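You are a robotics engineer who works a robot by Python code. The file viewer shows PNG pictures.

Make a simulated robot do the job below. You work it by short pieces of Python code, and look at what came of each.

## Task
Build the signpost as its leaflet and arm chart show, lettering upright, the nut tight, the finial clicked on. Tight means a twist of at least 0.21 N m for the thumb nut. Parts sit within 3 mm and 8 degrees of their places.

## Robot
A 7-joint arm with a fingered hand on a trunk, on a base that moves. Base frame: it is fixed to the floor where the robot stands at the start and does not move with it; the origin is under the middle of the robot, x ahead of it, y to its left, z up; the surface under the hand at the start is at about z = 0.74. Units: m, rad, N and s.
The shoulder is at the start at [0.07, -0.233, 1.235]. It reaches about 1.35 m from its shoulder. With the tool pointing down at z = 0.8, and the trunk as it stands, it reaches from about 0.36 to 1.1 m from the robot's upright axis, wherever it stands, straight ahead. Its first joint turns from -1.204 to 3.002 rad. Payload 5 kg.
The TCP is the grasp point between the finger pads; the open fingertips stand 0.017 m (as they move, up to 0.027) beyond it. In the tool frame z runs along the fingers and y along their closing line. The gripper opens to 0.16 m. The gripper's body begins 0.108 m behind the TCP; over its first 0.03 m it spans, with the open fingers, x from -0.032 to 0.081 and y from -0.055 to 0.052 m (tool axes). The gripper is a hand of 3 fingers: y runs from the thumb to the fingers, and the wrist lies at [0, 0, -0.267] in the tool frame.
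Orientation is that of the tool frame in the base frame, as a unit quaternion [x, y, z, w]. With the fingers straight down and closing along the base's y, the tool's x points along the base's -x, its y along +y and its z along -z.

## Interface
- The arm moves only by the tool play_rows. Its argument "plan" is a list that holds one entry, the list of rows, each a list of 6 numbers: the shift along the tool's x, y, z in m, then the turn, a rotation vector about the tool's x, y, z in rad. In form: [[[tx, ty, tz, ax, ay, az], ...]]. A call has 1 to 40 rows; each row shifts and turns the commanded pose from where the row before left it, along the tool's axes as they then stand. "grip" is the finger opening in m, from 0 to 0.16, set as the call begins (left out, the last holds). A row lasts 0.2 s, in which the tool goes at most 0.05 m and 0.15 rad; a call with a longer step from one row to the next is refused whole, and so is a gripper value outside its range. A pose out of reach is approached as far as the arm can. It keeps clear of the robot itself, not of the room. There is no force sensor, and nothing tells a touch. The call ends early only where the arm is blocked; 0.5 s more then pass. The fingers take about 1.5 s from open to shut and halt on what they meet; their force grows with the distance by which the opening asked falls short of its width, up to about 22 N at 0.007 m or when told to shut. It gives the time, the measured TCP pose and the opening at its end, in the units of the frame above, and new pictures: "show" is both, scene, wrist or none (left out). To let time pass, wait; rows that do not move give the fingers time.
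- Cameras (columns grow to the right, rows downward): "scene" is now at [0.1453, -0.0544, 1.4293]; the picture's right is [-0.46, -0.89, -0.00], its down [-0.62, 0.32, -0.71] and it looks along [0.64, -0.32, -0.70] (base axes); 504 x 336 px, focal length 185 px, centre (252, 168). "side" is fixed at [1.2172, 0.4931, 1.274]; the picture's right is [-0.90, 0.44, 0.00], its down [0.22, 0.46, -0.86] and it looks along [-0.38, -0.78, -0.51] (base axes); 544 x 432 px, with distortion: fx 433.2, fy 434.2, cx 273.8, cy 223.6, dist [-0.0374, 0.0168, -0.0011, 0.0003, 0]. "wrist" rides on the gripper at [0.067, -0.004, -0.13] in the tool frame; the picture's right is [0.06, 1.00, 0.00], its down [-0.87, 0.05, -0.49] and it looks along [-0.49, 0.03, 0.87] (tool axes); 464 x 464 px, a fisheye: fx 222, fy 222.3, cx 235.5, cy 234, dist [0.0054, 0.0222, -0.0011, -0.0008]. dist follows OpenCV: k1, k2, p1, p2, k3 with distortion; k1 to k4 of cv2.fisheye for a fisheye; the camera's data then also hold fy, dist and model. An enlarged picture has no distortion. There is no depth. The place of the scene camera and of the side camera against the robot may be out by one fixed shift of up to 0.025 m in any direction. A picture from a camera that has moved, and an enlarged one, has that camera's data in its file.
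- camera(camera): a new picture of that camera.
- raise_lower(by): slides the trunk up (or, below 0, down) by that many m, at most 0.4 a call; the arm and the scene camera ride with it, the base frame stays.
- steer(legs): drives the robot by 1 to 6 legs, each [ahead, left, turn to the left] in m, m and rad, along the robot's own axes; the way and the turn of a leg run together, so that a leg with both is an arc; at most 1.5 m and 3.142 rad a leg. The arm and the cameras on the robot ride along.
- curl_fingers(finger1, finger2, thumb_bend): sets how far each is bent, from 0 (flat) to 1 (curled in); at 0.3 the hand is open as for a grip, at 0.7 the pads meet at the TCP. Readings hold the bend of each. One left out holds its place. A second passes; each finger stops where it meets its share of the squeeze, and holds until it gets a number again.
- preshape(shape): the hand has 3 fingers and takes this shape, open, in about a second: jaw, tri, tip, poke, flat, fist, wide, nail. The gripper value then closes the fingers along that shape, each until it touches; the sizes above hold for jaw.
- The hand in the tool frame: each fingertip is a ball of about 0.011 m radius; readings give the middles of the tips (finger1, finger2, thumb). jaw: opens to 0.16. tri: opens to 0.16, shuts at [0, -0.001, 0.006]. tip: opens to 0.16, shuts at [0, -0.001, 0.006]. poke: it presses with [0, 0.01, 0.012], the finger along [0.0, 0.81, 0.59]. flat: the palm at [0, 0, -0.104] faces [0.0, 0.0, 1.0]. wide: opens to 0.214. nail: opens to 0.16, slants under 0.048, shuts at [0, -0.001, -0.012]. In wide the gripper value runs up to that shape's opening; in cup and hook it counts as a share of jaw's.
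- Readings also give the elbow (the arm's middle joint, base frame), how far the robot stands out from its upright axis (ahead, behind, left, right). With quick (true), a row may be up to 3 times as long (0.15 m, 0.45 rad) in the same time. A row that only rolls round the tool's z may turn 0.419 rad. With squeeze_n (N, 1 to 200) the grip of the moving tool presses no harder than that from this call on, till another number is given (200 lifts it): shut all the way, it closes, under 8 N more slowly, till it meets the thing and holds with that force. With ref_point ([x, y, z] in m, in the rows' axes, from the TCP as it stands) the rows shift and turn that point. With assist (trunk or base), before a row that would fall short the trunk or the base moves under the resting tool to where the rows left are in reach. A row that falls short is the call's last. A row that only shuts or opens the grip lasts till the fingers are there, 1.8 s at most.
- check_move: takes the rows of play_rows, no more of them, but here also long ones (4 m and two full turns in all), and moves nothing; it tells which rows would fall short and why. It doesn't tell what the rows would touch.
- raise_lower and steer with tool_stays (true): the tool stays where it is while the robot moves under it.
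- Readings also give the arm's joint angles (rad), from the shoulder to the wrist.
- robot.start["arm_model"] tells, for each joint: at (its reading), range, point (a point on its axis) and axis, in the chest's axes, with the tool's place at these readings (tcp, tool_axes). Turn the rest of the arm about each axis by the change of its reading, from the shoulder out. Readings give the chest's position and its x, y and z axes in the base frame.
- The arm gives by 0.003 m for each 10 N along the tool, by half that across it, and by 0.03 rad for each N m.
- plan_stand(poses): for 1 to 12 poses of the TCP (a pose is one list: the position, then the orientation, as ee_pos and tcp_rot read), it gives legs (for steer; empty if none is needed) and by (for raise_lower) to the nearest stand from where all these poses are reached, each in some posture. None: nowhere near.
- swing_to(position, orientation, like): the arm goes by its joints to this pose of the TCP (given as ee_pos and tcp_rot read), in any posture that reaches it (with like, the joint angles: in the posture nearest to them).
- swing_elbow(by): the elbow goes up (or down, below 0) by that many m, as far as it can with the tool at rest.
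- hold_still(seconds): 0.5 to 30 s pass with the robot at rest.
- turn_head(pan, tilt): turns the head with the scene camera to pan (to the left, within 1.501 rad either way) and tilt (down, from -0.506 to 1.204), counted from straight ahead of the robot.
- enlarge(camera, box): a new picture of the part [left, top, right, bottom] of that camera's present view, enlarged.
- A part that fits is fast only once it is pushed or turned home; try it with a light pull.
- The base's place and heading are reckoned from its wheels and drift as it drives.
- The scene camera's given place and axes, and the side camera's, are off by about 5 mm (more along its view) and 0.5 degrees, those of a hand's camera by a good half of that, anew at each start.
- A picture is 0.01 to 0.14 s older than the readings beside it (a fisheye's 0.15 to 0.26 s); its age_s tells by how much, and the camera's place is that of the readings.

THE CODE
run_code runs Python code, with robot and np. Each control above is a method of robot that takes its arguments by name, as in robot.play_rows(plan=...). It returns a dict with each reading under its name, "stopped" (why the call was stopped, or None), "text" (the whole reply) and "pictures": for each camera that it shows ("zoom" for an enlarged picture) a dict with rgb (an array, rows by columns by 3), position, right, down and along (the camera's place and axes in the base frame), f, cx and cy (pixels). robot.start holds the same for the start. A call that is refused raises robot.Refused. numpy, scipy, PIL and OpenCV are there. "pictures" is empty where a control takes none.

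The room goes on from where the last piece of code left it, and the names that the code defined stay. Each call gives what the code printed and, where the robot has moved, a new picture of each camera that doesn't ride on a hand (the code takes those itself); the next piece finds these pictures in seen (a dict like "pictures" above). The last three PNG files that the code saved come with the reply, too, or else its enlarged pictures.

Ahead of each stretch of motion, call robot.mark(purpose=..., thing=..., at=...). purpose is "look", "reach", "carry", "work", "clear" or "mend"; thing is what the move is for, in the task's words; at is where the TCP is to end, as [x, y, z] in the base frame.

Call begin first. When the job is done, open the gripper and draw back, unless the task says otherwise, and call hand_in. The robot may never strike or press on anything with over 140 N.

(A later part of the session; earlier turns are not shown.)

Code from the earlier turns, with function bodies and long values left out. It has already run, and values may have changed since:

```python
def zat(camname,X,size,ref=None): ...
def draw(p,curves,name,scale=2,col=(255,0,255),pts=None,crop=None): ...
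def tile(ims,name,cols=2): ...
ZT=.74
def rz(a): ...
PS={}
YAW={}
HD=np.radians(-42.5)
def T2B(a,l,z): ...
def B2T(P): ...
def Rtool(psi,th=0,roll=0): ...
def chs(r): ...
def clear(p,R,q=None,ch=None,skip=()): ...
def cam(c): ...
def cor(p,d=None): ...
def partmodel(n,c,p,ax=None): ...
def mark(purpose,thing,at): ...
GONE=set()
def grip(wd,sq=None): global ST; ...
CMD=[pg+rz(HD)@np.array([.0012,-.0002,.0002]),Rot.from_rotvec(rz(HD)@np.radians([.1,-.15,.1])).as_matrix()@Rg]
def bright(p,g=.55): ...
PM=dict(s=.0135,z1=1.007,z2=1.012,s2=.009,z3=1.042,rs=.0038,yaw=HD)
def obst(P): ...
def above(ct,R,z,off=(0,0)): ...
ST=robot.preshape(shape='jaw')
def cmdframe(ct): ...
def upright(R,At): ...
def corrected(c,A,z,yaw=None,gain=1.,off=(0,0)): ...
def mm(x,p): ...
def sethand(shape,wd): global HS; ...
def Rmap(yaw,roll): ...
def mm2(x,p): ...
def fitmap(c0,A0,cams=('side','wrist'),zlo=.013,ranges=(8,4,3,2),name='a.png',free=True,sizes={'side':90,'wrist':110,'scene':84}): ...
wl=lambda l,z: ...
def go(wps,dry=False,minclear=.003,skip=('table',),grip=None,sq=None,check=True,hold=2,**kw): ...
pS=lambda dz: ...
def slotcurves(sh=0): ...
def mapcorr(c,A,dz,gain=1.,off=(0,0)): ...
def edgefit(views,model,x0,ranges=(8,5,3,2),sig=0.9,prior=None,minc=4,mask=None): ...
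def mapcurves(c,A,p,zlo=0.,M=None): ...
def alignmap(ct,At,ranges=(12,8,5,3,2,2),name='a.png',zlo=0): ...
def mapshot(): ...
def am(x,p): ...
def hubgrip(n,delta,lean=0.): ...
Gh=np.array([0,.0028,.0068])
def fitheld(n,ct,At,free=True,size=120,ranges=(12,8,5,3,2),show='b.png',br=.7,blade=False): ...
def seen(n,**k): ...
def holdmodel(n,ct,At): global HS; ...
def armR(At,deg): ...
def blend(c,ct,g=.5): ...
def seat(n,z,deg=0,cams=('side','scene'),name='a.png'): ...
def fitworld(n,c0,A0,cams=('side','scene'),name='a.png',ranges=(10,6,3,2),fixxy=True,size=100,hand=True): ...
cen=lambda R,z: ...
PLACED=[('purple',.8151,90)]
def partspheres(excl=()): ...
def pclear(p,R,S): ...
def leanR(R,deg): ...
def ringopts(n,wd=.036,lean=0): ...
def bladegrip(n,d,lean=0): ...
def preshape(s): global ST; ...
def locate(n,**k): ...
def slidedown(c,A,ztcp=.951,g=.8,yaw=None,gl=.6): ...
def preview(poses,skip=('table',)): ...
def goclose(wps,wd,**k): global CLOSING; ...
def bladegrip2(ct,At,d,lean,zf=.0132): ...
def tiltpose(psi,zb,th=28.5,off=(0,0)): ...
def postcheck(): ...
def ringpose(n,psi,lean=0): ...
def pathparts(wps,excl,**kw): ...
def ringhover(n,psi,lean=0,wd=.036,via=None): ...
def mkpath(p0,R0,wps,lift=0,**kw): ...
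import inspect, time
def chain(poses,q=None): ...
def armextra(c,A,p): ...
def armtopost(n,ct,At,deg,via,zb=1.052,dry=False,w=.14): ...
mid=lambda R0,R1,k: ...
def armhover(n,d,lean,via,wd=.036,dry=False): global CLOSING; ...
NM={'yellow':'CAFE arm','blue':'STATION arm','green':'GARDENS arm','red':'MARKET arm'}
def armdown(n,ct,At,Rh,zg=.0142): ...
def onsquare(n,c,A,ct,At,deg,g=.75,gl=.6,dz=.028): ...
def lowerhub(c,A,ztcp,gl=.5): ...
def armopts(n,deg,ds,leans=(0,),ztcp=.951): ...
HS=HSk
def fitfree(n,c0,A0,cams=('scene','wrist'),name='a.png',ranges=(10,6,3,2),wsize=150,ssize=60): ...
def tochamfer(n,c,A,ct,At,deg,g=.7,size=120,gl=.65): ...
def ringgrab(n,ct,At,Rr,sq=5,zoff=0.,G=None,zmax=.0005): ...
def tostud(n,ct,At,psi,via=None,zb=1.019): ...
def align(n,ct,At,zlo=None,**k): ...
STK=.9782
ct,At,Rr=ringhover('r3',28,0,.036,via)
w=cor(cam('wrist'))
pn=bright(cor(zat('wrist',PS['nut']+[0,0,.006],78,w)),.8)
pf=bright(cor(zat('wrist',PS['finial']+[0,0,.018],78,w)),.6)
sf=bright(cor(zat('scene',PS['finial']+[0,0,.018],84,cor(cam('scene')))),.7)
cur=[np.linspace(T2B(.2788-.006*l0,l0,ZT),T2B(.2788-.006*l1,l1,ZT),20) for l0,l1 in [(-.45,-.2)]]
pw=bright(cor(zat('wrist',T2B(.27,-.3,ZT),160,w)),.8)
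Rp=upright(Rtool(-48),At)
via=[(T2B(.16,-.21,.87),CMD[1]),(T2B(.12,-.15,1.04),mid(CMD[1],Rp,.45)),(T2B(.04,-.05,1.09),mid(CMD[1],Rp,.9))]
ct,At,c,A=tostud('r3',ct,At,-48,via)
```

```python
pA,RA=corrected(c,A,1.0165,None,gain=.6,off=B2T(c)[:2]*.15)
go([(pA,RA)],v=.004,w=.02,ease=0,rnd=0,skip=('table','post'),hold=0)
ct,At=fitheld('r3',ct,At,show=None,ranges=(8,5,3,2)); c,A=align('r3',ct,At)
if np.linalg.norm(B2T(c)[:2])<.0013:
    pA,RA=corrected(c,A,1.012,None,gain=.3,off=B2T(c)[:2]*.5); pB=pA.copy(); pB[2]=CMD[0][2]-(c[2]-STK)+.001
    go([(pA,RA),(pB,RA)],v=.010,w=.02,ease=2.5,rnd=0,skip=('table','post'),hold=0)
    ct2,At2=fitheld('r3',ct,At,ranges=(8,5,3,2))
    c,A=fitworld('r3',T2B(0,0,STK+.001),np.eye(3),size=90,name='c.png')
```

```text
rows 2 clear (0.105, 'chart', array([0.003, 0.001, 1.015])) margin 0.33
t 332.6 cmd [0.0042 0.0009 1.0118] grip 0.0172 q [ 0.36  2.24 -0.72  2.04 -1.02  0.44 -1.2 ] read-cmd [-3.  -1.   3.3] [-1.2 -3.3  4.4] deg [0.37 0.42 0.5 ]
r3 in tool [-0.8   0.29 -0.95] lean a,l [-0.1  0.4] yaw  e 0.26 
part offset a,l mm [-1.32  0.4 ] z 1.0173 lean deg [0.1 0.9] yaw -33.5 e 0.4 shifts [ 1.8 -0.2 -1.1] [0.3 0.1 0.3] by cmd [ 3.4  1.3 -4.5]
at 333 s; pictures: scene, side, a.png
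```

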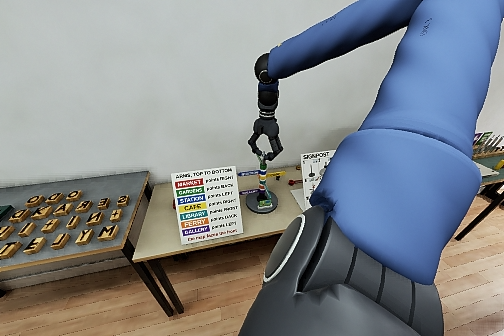

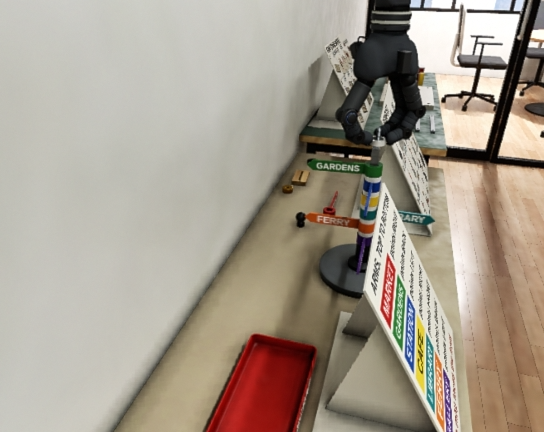

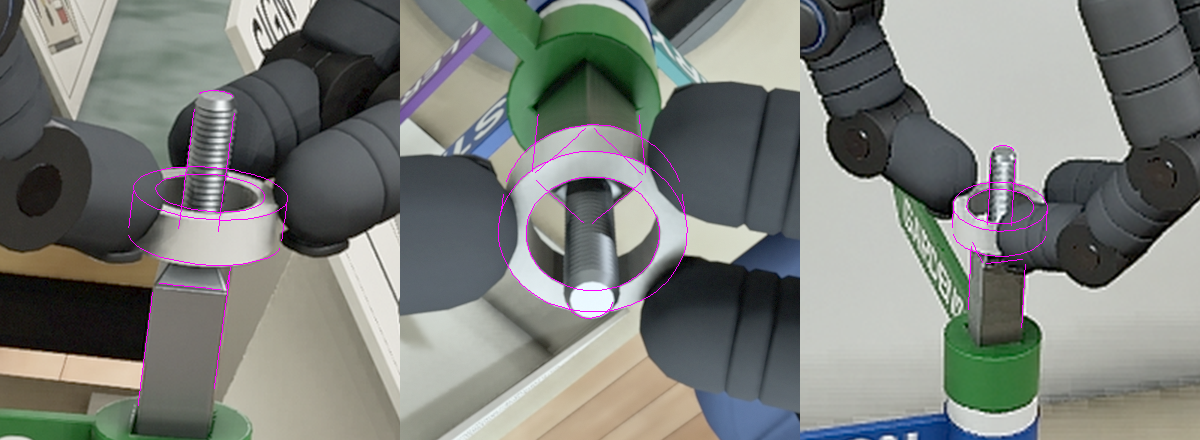

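```python
pA,RA=corrected(c,A,1.0135,None,gain=.3,off=B2T(c)[:2]*.5); pB=pA.copy(); pB[2]=CMD[0][2]-(c[2]-STK)+.0015
go([(pA,RA),(pB,RA)],v=.009,w=.02,ease=2.5,rnd=0,skip=('table','post'),hold=0)
ct2,At2=fitheld('r3',ct,At,ranges=(8,5,3,2))
c,A=fitworld('r3',T2B(0,0,STK+.001),np.eye(3),size=90,name='c.png')
```

```text
rows 7 clear (0.103, 'chart', array([0.005, 0.001, 0.986])) margin 0.34
t 334.3 cmd [0.0048 0.0008 0.9743] grip 0.0171 q [ 0.35  2.19 -0.75  2.04 -1.    0.39 -1.19] read-cmd [-2.7 -1.3  3.1] [-2.7 -2.4  4.4] deg [0.14 0.44 0.32]
r3 in tool [-0.72  0.38 -0.94] lean a,l [-0.4 -0.3] yaw  e 0.21 
r3 at [0.0003 0.0002 0.9784] lean [ 0.6 -0.1] yaw 42.1 e 0.27
at 334 s; pictures: scene, side, b.png, c.png
```

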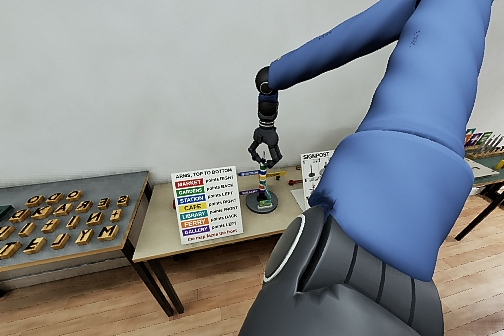

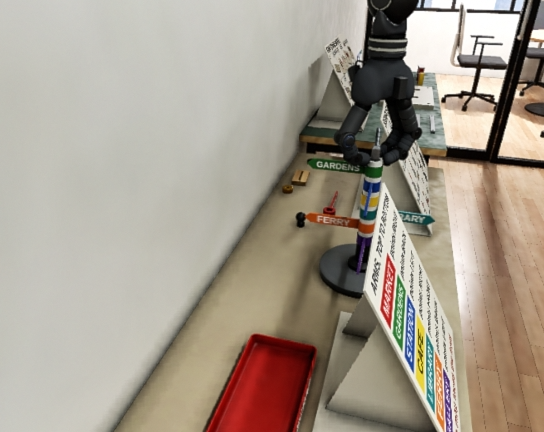

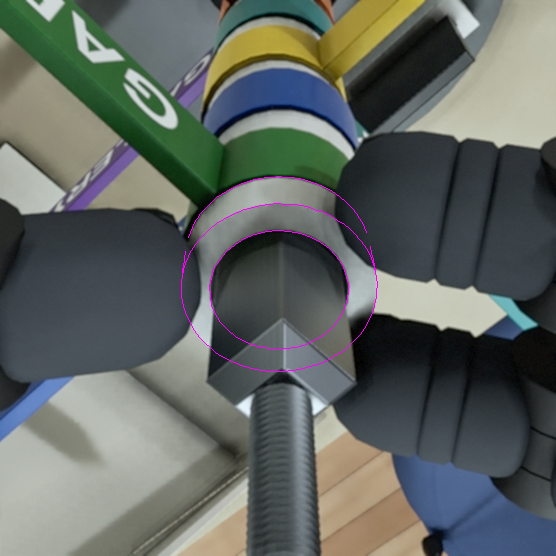

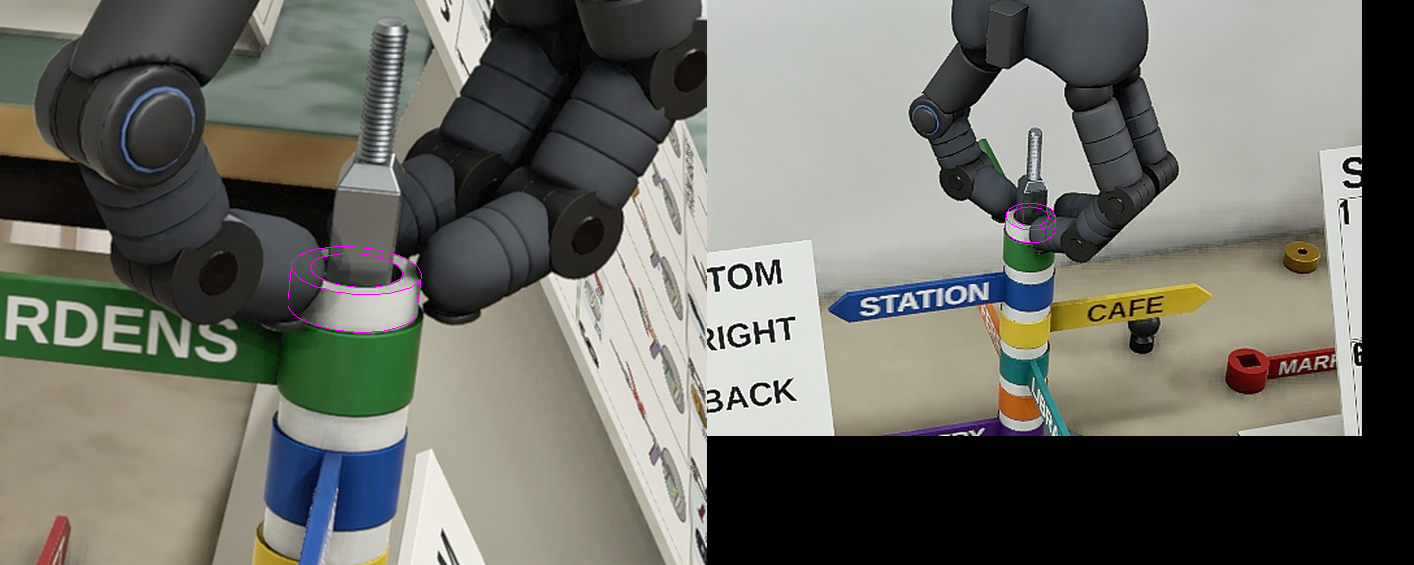

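```python
mark('clear','spacer ring',CMD[0]); preshape('jaw'); time.sleep(.3)
STK=.9872; n='red'
c,A=fitworld(n,PS[n],rz(YAW[n]),cams=('side','scene'),fixxy=False,size=100)
ch=chs(ST); armopts('red',-90,(34,38,42,142),leans=(0,-3,-6),ztcp=1.0)
sethand('jaw',.036); Rh=hubgrip(n,38,-3); ph=PS[n]+[0,0,.0145]-Rh@Gh
P=B2T(ph+HS[:,:3]@Rh.T); d=obst(P)['leaf']-HS[:,3]; print(np.c_[P,HS[:,3],d][np.argsort(d)[:5]].round(3))
```

```text
red at [ 0.1035 -0.2099  0.7403] lean [-0.4  0.4] yaw -91.1 e 0.29
34 0 psi -147 (0.008, 'leaf') 0.046 q7 0.07 0.0 [(1, np.float64(0.46), np.float64(0.0))]
34 -3 psi -147 (0.015, 'leaf') 0.046 q7 0.05 0.0 [(1, np.float64(0.43), np.float64(0.0))]
34 -6 psi -147 (0.016, 'leaf') 0.045 q7 0.02 0.0 [(1, np.float64(0.41), np.float64(0.0))]
38 0 psi -143 (0.008, 'leaf') 0.047 q7 0.0 0.0 [(1, np.float64(0.39), np.float64(0.0))]
38 -3 psi -143 (0.012, 'leaf') 0.047 q7 -0.02 0.0 [(1, np.float64(0.36), np.float64(0.0))]
38 -6 psi -143 (0.015, 'leaf') 0.047 q7 -0.04 0.0 [(1, np.float64(0.34), np.float64(0.0))]
42 0 psi -139 (0.006, 'leaf') 0.049 q7 -0.06 0.0 [(1, np.float64(0.32), np.float64(0.0))]
42 -3 psi -139 (0.009, 'leaf') 0.049 q7 -0.08 0.0 [(1, np.float64(0.3), np.float64(0.0))]
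42 -6 psi -139 (0.013, 'leaf') 0.049 q7 -0.11 0.0 [(1, np.float64(0.27), np.float64(0.0))]
142 0 psi -39 (0.007, 'leaf') 0.02 q7 -1.72 0.0 [(1, np.float64(-1.37), np.float64(0.0))]
142 -3 psi -39 (0.01, 'leaf') 0.019 q7 -1.74 0.0 [(1, np.float64(-1.39), np.float64(0.0))]
142 -6 psi -39 (0.014, 'leaf') 0.018 q7 -1.76 0.0 [(1, np.float64(-1.41), np.float64(0.0))]
[[ 0.061 -0.174  0.815  0.013  0.012]
 [ 0.066 -0.184  0.778  0.012  0.013]
 [ 0.059 -0.258  0.903  0.014  0.019]
 [ 0.076 -0.199  0.756  0.011  0.022]
 [ 0.07  -0.186  0.841  0.014  0.024]]
at 335 s; pictures: scene, side, a.png
```

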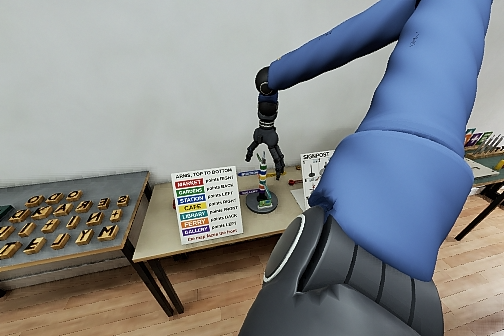

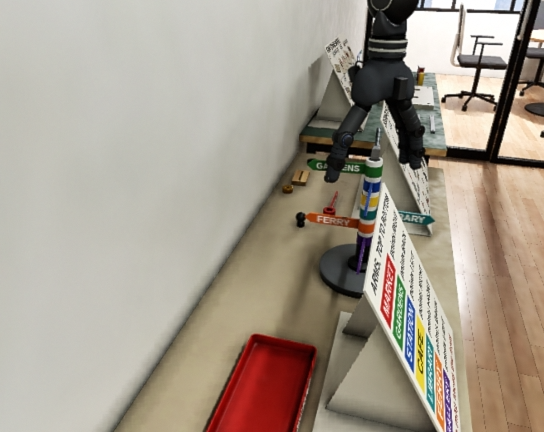

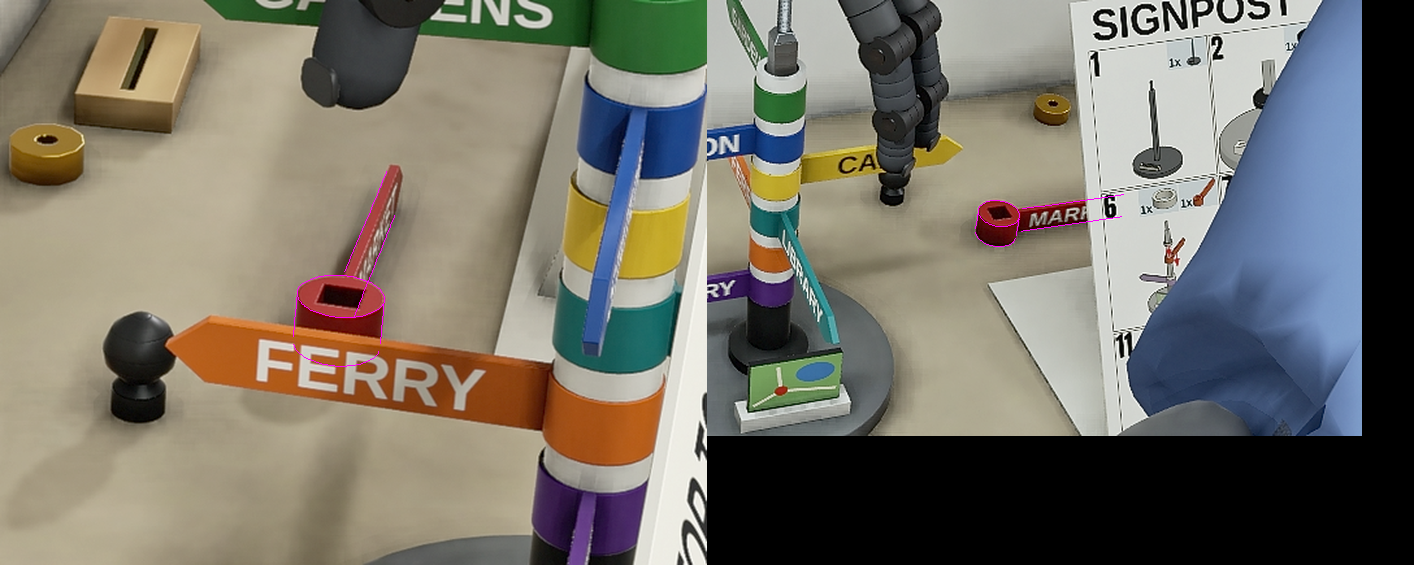

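```python
OFF=rz(HD)@[.0035,.002,-.001]
Rh=hubgrip(n,37,-3); ph=PS[n]+OFF+[0,0,.0148]-Rh@Gh
wps=[(T2B(.006,0,1.055),CMD[1]),(T2B(.085,-.085,1.075),mid(CMD[1],Rh,.6)),(T2B(.125,-.19,.97),Rh),(ph+rz(HD)@[.006,0,.13],Rh),(ph+[0,0,.04],Rh)]
sethand('jaw',.036); print('parts',pathparts(wps,(n,)))
mark('reach',NM[n],ph)
goclose(wps,.036,v=.045,ease=3.5,rnd=.03,sq=200,minclear=.006)
ct,At=locate(n,show='b.png'); print(B2T(cmdframe(ct)),B2T(PS[n]))
```

```text
parts 0.0022
rows 22 clear (0.017, 'post', array([ 0.038, -0.034,  1.063])) margin 0.25
t 340.2 cmd [ 0.1089 -0.2108  0.8002] grip 0.0349 q [ 0.49  1.95 -1.18  1.55 -0.97  0.37  0.02] read-cmd [-2.5 -2.5  2.7] [-3.2 -2.6  4.6] deg [-0.09  0.1   0.23]
red in tool [-2.82  1.75 63.38] lean a,l [-0. -0.] yaw -90.4 e 0.29 
[ 0.1069 -0.2077  0.7369] [ 0.1035 -0.2105  0.7397]
at 340 s; pictures: scene, side, b.png
```

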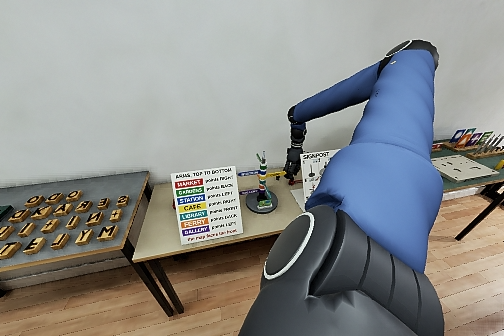

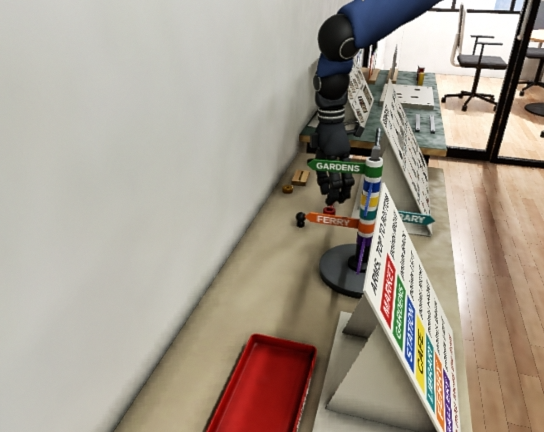

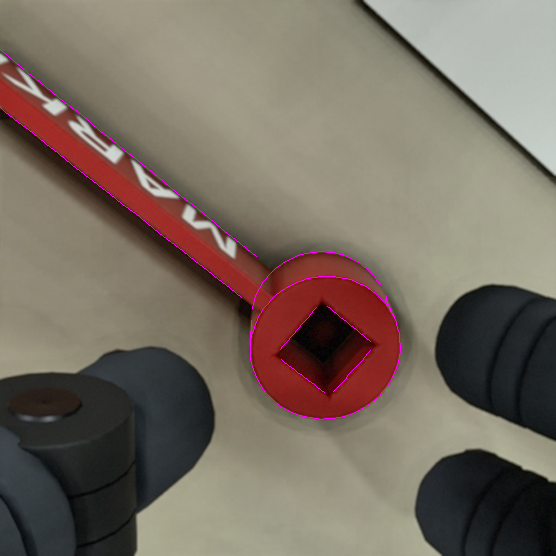

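```python
PS[n]=PS[n]+OFF*[1,1,0]
ct,At=armdown(n,ct,At,Rh,zg=.0138)
assert abs(ct[0]+.0006)<.0022 and abs(ct[1]-.0024)<.003
if ct[2]>.0222: go([(CMD[0]-[0,0,.002],Rh)],v=.004,ease=0,rnd=0,hold=0,minclear=.002)
grip(0,sq=12); GONE.add(n); sethand('jaw',.027)
ct,At=fitheld(n,ct,At,ranges=(12,8,5,3,2))
R0_=CMD[1].copy()
via=lambda Rp:[(T2B(.125,-.205,.88),R0_),(T2B(.115,-.16,1.05),R0_),(T2B(.04,-.05,1.115),Rp)]
Rp=armtopost(n,ct,At,-90,via,dry=True)
print([(clear(p,R,skip=('table',)),round(pclear(p,R,partspheres((n,))),3)) for p,R in mkpath(*CMD,via(Rp)+[(above(ct,Rp,1.08),Rp),(above(ct,Rp,1.052),Rp)],rnd=.025,ease=4,lift=2,w=.14)])
```

```text
rows 6 clear (0.016, 'leaf', array([ 0.109, -0.21 ,  0.76 ])) margin 0.5
t 341.7 cmd [ 0.1089 -0.2101  0.7581] grip 0.0349 q [ 0.48  1.9  -1.22  1.52 -0.92  0.35  0.03] read-cmd [-2.6 -1.1  3.7] [-2.1 -1.8  3.5] deg [-0.09  0.05  0.15]
red in tool [-0.47  2.48 22.17] lean a,l [-0.1 -0. ] yaw -90.4 e 0.44 
[[0.0156, 0.0279, 0.0071], [-0.0152, 0.0284, 0.006], [0.0006, -0.03, 0.0052]] want [-0.0006  0.0024  0.021 ]
t 342.8 grip 0.0221 bend [0.64, 0.64, 0.65] tips [[14.8, 22.0, 6.5], [-15.2, 22.1, 5.4], [-0.3, -22.9, 4.5]] tcp [ 0.1064 -0.2112  0.7622] None
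red in tool [-0.06  2.14 21.31] lean a,l [-0.7 -0.3] yaw -89.6 e 0.35 
parts 
rows 18 clear (0.003, 'post', array([ 0.003, -0.001,  1.073])) margin 0.06
[((0.018, 'leaf'), 0.042), ((0.019, 'leaf'), 0.042), ((0.021, 'leaf'), 0.042), ((0.027, 'leaf'), 0.046), ((0.037, 'leaf'), 0.066), ((0.048, 'leaf'), 0.079), ((0.053, 'leaf'), 0.085), ((0.058, 'leaf'), 0.096), ((0.064, 'leaf'), 0.115), ((0.075, 'leaf'), 0.126), ((0.083, 'leaf'), 0.118), ((0.079, 'leaf'), 0.112), ((0.068, 'post'), 0.115), ((0.053, 'post'), 0.111), ((0.037, 'post'), 0.098), ((0.02, 'post'), 0.084), ((0.007, 'post'), 0.071), ((0.003, 'post'), 0.066)]
at 343 s; pictures: scene, side, b.png
```

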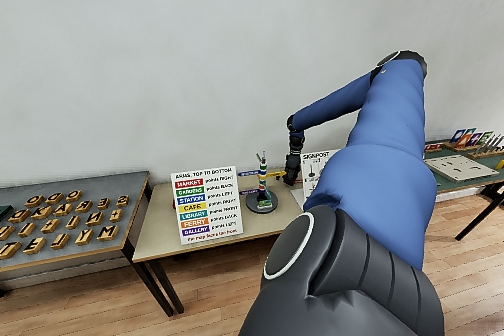

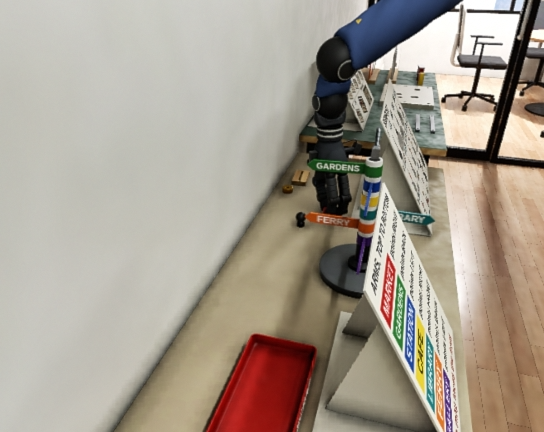

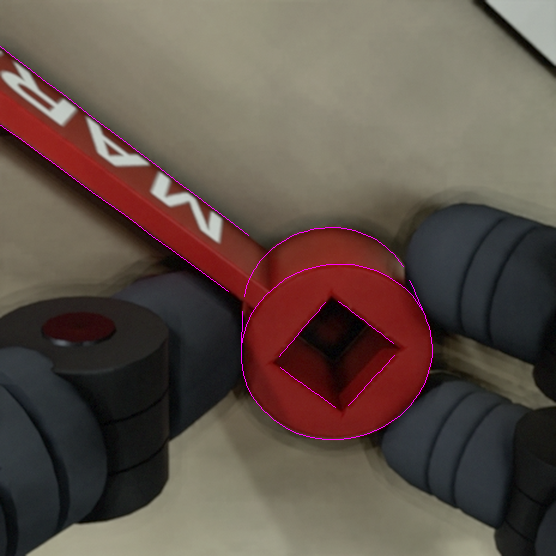

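```python
BIAS=np.array([-.0014,-.0015])
mark('carry',NM[n],T2B(0,0,1.005))
Rp=armtopost(n,ct,At,-90,via,zb=1.050)
ct,At=fitheld(n,ct,At); c,A=align(n,ct,At)
```

```text
parts 
rows 18 clear (0.001, 'post', array([ 0.004, -0.   ,  1.071])) margin 0.06
t 347.0 cmd [ 0.004  -0.0001  1.0712] grip 0.0198 q [ 0.34  2.25 -0.6   1.97 -1.19  0.56  0.41] read-cmd [-0.8 -2.9  4. ] [-1.3 -2.1  3.7] deg [-0.08  0.08  0.05]
red in tool [-1.05  3.05 21.44] lean a,l [-1.3 -1.2] yaw -88.2 e 0.33 
part offset a,l mm [-0.42  0.01] z 1.0541 lean deg [-1.2 -0.6] yaw -88.7 e 0.33 shifts [ 1.2 -0.4 -0.4] [0.2 0.2 0.6] by cmd [ 1.7  2.8 -4.3]
at 347 s; pictures: scene, side, b.png, a.png
```

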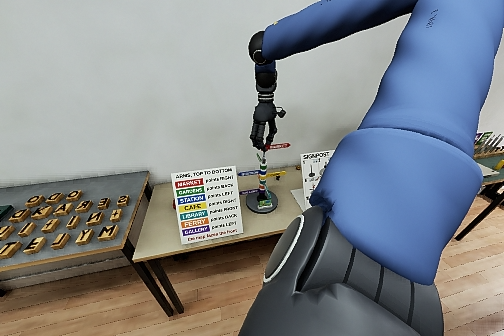

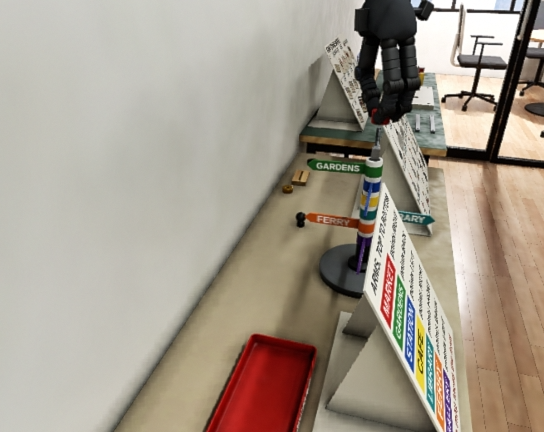

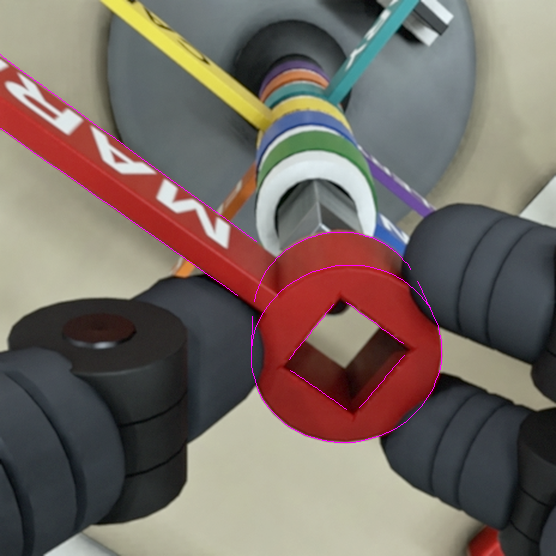

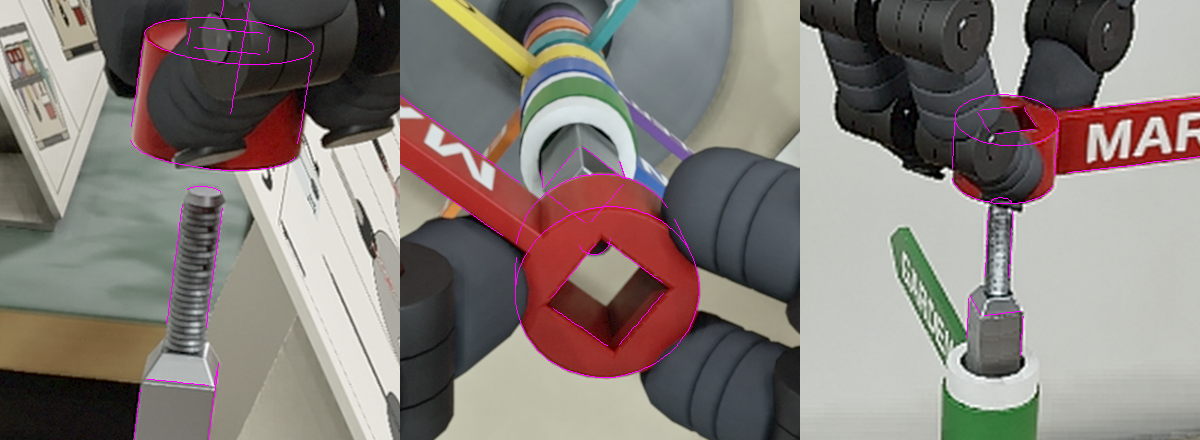

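```python
ct,At,c,A=tochamfer(n,c,A,ct,At,-90,g=.9)
```

```text
rows 7 clear (0.061, 'leaf', array([ 0.005, -0.   ,  1.036])) margin 0.27
t 348.9 cmd [ 0.0045 -0.0003  1.0357] grip 0.0198 q [ 0.32  2.21 -0.62  1.97 -1.18  0.53  0.44] read-cmd [-0.8 -1.8  4. ] [-1.4 -2.8  4.2] deg [ 0.01  0.35 -0.02]
red in tool [-0.38  2.3  20.6 ] lean a,l [-0.7  1.2] yaw -90.2 e 0.49 
part offset a,l mm [-0.23 -0.46] z 1.0185 lean deg [-0.2  0.7] yaw -90.6 e 0.37 shifts [1.1 0.4 0.9] [0.1 0.2 0.3] by cmd [ 1.9  1.6 -3.2]
at 349 s; pictures: scene, side, a.png
```

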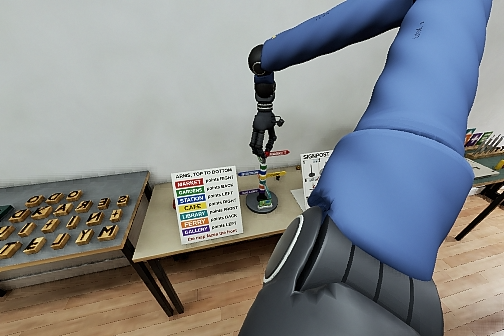

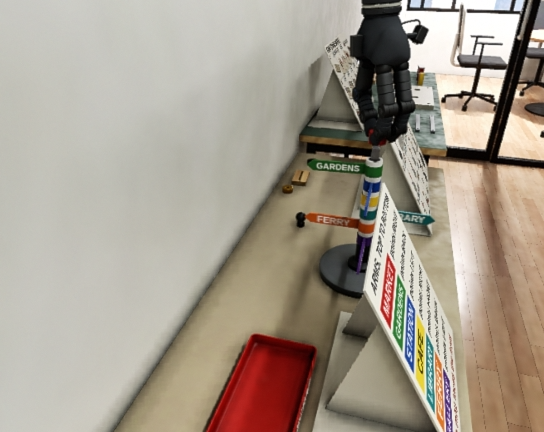

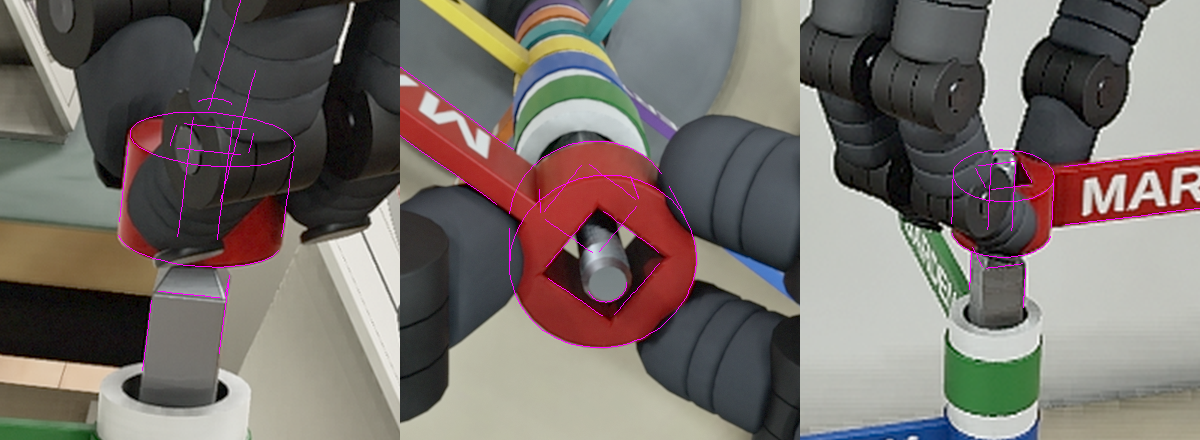

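```python
ct,At,c,A=onsquare(n,c,A,ct,At,-90,g=.5,gl=.4,dz=1.016-STK+.0002)
c,A=fitworld(n,T2B(0,0,STK),rz(PM['yaw']-np.pi/2),name='c.png')
```

```text
rows 7 clear (0.058, 'leaf', array([ 0.005, -0.   ,  1.015])) margin 0.29
t 350.6 cmd [ 0.0047 -0.0001  1.0043] grip 0.0195 q [ 0.32  2.18 -0.65  1.98 -1.15  0.48  0.45] read-cmd [-1.6 -3.8  5.1] [-1.1 -2.4  6.2] deg [-0.29  0.37 -0.12]
red in tool [ 0.48  1.55 20.33] lean a,l [-0.4  5.8] yaw -91.2 e 0.52 
part offset a,l mm [ 0.02 -1.51] z 0.9882 lean deg [-0.3  6. ] yaw -91.2 e 0.51 shifts [ 0.  -1.7  1. ] [0.2 0.1 0.2] by cmd [ 1.7  0.8 -4.1]
red at [-0.0002 -0.0002  0.9883] lean [0.5 0. ] yaw -89.5 e 0.32
at 351 s; pictures: scene, side, a.png, c.png
```

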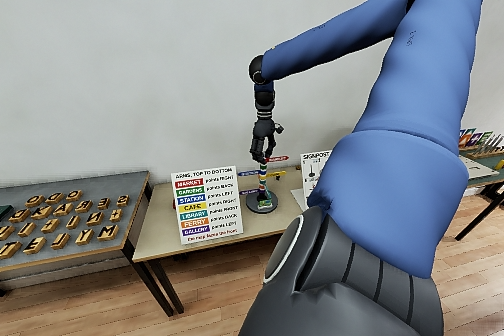

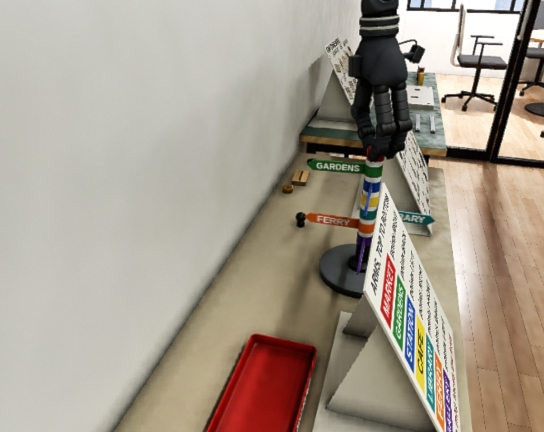

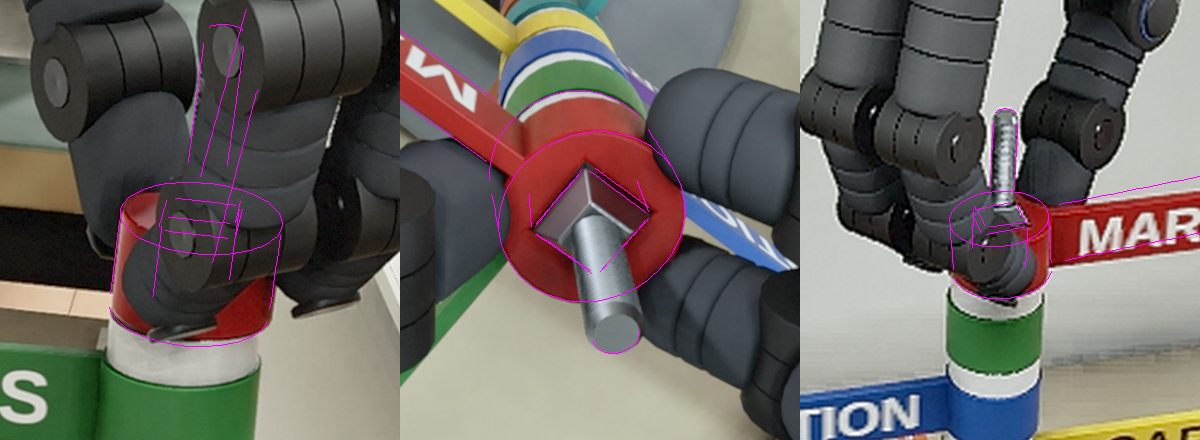

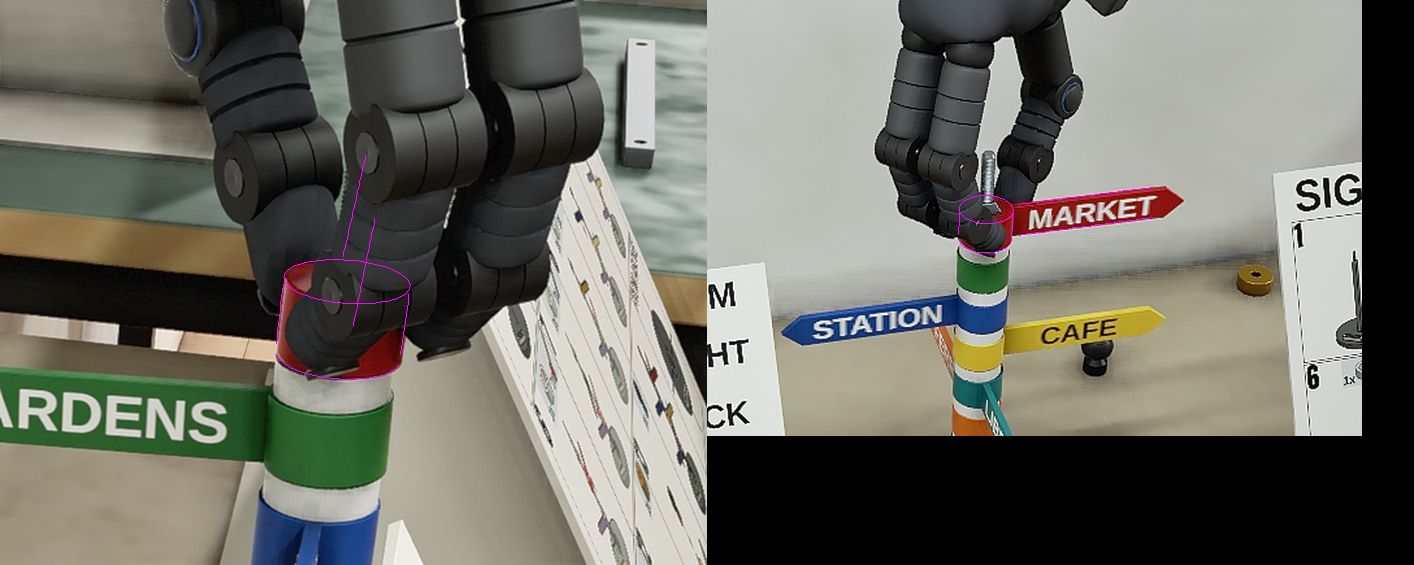

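```python
mark('clear',NM[n],CMD[0]); preshape('nail'); time.sleep(.3)
PLACED.append(('red',STK,-90))
c,A=fitworld(n,T2B(0,0,STK),rz(PM['yaw']-np.pi/2),name='c.png')
for lean in (0,3):
    print('cap',lean,[o for o in ringopts('cap',.044,lean) if o[1]>=4])
for lean in (3,6,9):
    print('nut',lean,[o for o in ringopts('nut',.036,lean) if o[1]>=-1])
def jawopts(n,wd,lean,zg=.012):
    sethand('jaw',wd); S=partspheres((n,)); out=[]
    for psi in range(-270,90,5):
        R=leanR(Rtool(psi),lean); p=PS[n]+[0,0,zg]-R@Gh
        out.append((psi,round(pclear(p,R,S)*1000),round(min(clear(p+[0,0,z],R,skip=('table',))[0] for z in (0,.06,.12,.18))*1000)))
    return out
for lean in (3,6,9):
    print('nut jaw',lean,[o for o in jawopts('nut',.036,lean) if min(o[1:])>=1])
sethand('nail',.16)
p=cor(zat('side',T2B(.22,-.37,.75),90,cor(cam('side')))); draw(p,partmodel('nut',PS['nut'],p)+[np.array([T2B(a,l,ZT+z) for a,l in [(.194,-.361),(.238,-.361),(.238,-.444),(.194,-.444),(.194,-.361)]]) for z in (0,.0145)],'a.png',1.6)
```

```text
red at [-0.0003  0.0005  0.9881] lean [-0.1 -2.1] yaw -90.0 e 0.36
cap 0 [(-210, 5), (-205, 10), (-200, 15), (-195, 21), (-190, 19), (-185, 18), (-180, 17), (-175, 16), (-170, 15), (-165, 15), (-160, 15), (-155, 15), (-150, 12), (-145, 10), (-140, 5)]
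cap 3 [(-215, 4), (-210, 8), (-205, 13), (-200, 18), (-195, 23), (-190, 23), (-185, 24), (-180, 23), (-175, 22), (-170, 22), (-165, 21), (-160, 21), (-155, 21), (-150, 18), (-145, 13), (-140, 8), (35, 5)]
nut 3 []
nut 6 [(-170, 0), (-165, 3), (-160, 3), (-155, 2)]
nut 9 [(-170, 0), (-165, 4), (-160, 8), (-155, 7), (-150, 1)]
nut jaw 3 [(-195, 3, 2), (-190, 2, 1)]
nut jaw 6 [(-200, 4, 1), (-195, 3, 5), (-190, 2, 8), (-185, 2, 7), (-180, 3, 5), (-175, 5, 4), (-170, 6, 4), (-165, 8, 3), (-160, 11, 3), (-155, 13, 2)]
nut jaw 9 [(-200, 4, 3), (-195, 3, 6), (-190, 2, 10), (-185, 2, 13), (-180, 3, 12), (-175, 5, 12), (-170, 6, 11), (-165, 8, 11), (-160, 11, 11), (-155, 13, 9), (-150, 16, 6), (-145, 19, 2)]
at 352 s; pictures: scene, side, c.png, a.png
```

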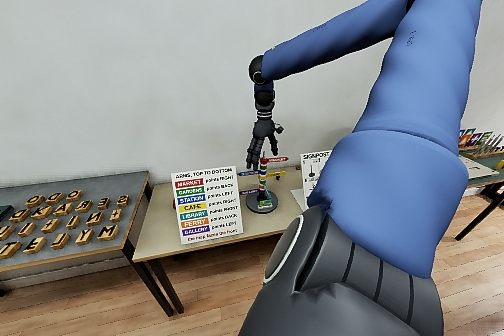

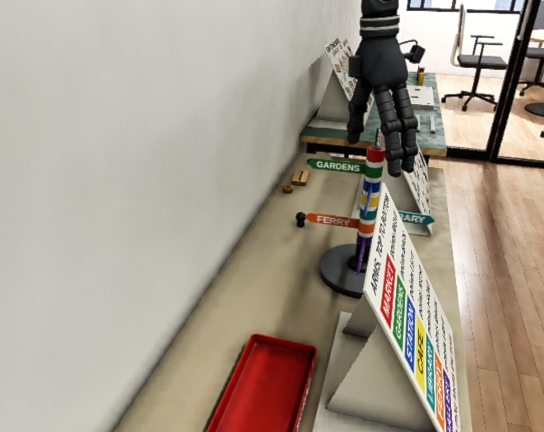

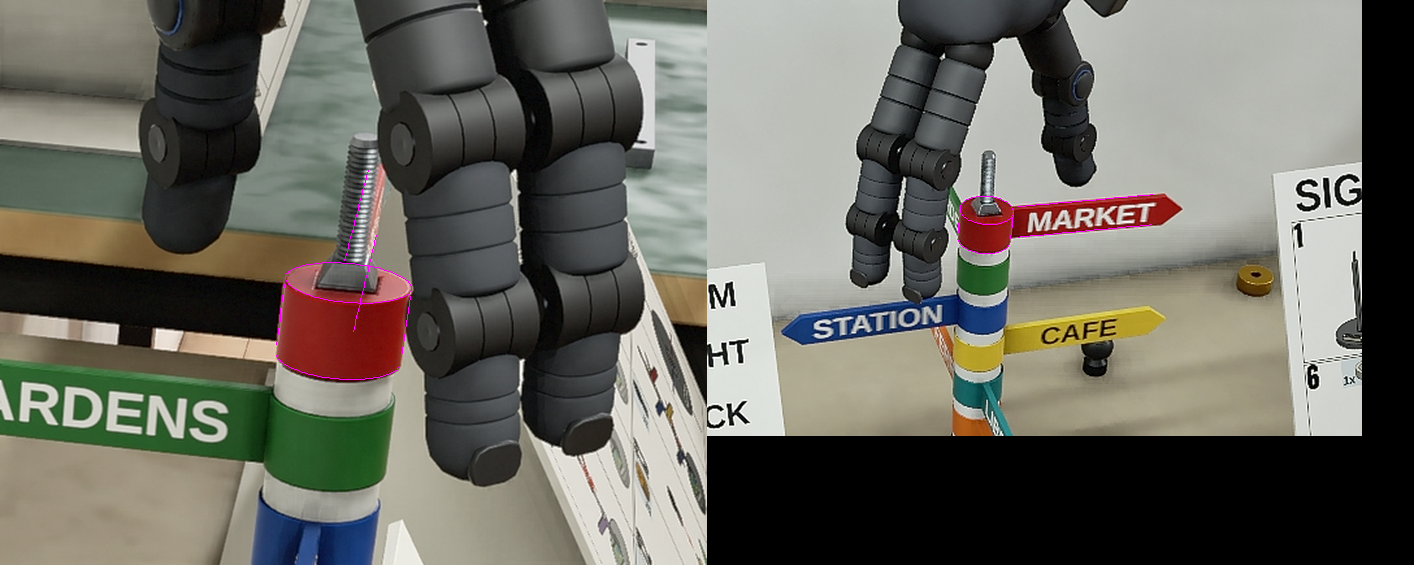

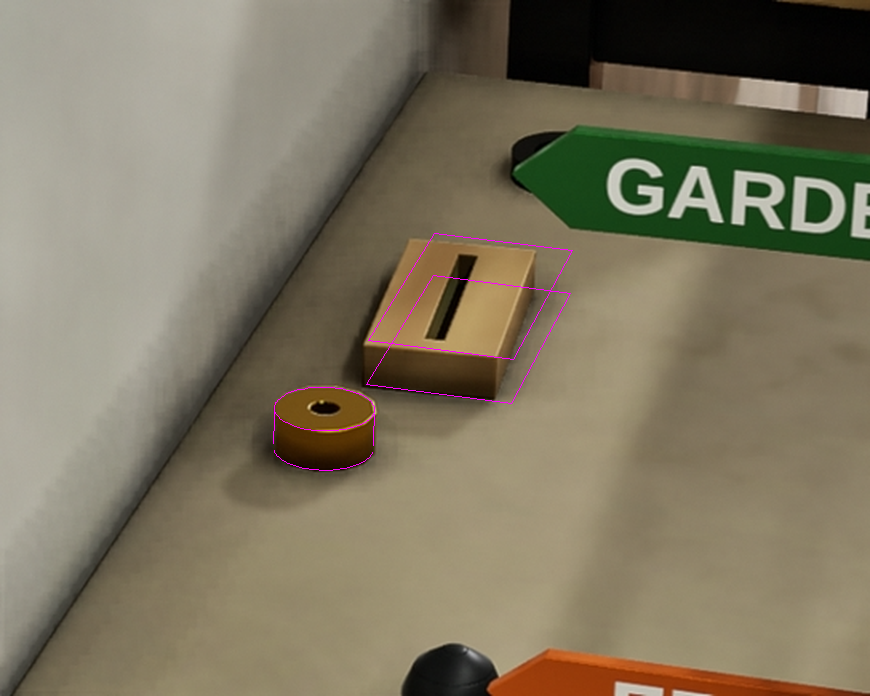

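```python
STK=1.0077
PS['cap']=T2B(.2150,-.5350,ZT)+OFF*[1,1,0]
pr,Rr=ringpose('cap',-188)
via=[(T2B(.006,-.004,1.06),CMD[1]),(T2B(.11,-.14,1.075),mid(CMD[1],Rr,.6)),(T2B(.195,-.46,.96),Rr)]
mark('reach','cap washer',pr)
ct,At,Rr=ringhover('cap',-188,0,.044,via)
```

```text
parts 0.015
rows 23 clear (0.003, 'post', array([ 0.044, -0.054,  1.065])) margin 0.26
t 356.8 cmd [ 0.2182 -0.535   0.7753] grip 0.0426 q [-0.39  1.65 -0.98  0.52 -0.46  1.09  0.64] read-cmd [-1.  -4.1  2.3] [-0.2 -4.2  1.8] deg [-0.11  0.58  0.24]
cap in tool [ 1.72  3.2  36.35] lean a,l [-0.  0.] yaw  e 0.28 
[ 0.217  -0.5316  0.739 ] [ 0.2185 -0.533   0.7397]
at 357 s; pictures: scene, side, b.png
```

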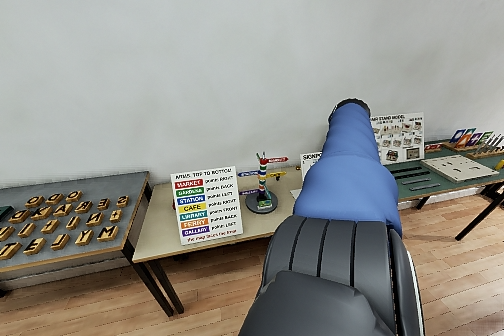

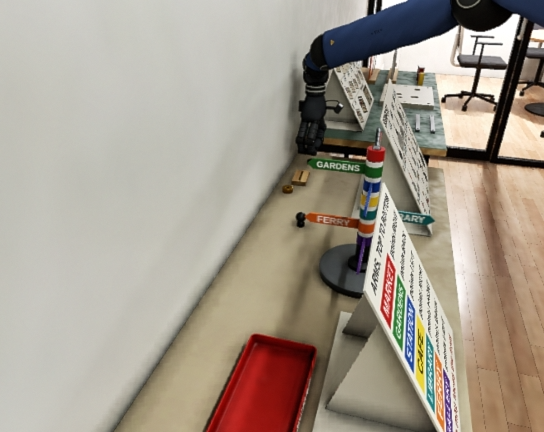

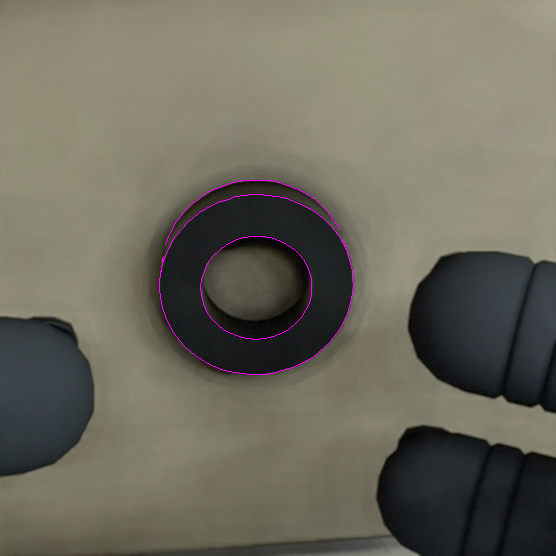

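```python
postcheck()
ct,At=ringgrab('cap',ct,At,Rr,zoff=-.0012)
```

```text
post moved mm [ 1.13  0.01 -1.25] 0.53
rows 6 clear (0.016, 'wall', array([ 0.218, -0.535,  0.772])) margin 0.5
t 358.5 cmd [ 0.2167 -0.5336  0.7373] grip 0.0426 q [-0.85  1.63 -0.68  0.52 -0.11  1.08  0.96] read-cmd [ 2.3 -3.7  3.2] [ 2.9 -3.4  1.5] deg [-1.15  0.6   0.12]
cap in tool [ 3.47  1.42 -1.07] lean a,l [0. 1.] yaw  e 0.41 
[[0.0142, 0.0329, -0.0124], [-0.0151, 0.0321, -0.0121], [-0.0003, -0.0336, -0.0134]]
t 359.6 grip 0.0284 bend [0.68, 0.7, 0.53] tips [[13.8, 25.5, -12.7], [-14.8, 21.9, -12.0], [-0.3, -26.2, -12.5]] tcp [ 0.2183 -0.5387  0.7393] None
cap in tool [ 2.33  1.86 -1.55] lean a,l [-0.3 -0.4] yaw  e 0.29
at 360 s; pictures: scene, side, b.png
```

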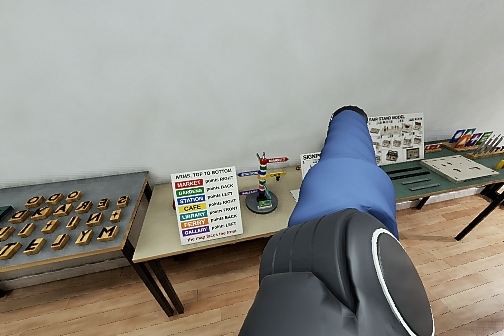

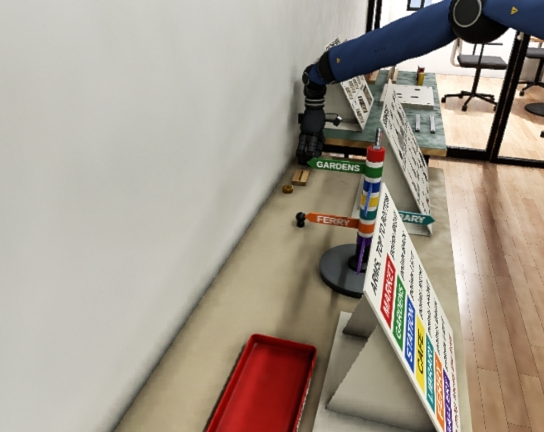

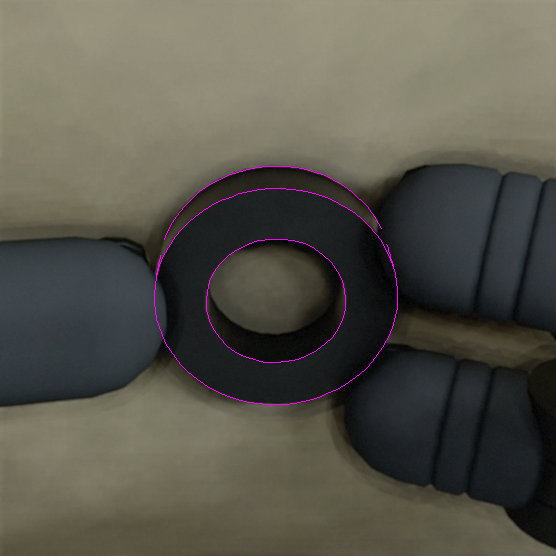

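```python
Rp=upright(Rtool(-140),At); BIAS=np.array([-.0008,-.001])
via=[(T2B(.205,-.505,.87),CMD[1]),(T2B(.145,-.29,1.05),mid(CMD[1],Rp,.45)),(T2B(.045,-.08,1.095),mid(CMD[1],Rp,.92))]
print(min(clear(p,R,skip=('table',)) for p,R in mkpath(*CMD,via,rnd=.025,ease=4,lift=2,w=.14)))
mark('carry','cap washer',T2B(0,0,1.005))
ct,At,c,A=tostud('cap',ct,At,-140,via,zb=1.0175)
```

```text
(0.017, 'wall')
parts 0.0114
rows 24 clear (0.007, 'post', array([0.004, 0.002, 1.02 ])) margin 0.0
t 365.3 cmd [0.0043 0.0015 1.0159] grip 0.0254 q [ 0.25  2.29 -0.69  2.05 -0.96  0.46  0.44] read-cmd [-2.  -1.6  1.5] [-2.5 -2.5  2. ] deg [-0.06  0.32  0.1 ]
cap in tool [ 1.86  1.2  -0.52] lean a,l [ 0.3 -0.3] yaw  e 0.3 
part offset a,l mm [-1.41 -0.76] z 1.0191 lean deg [ 0.3 -0.2] yaw 90.0 e 0.29 shifts [ 1.5  0.4 -1. ] [0.1 0.3 0.1] by cmd [ 2.1  1.3 -2.6]
at 365 s; pictures: scene, side, a.png
```

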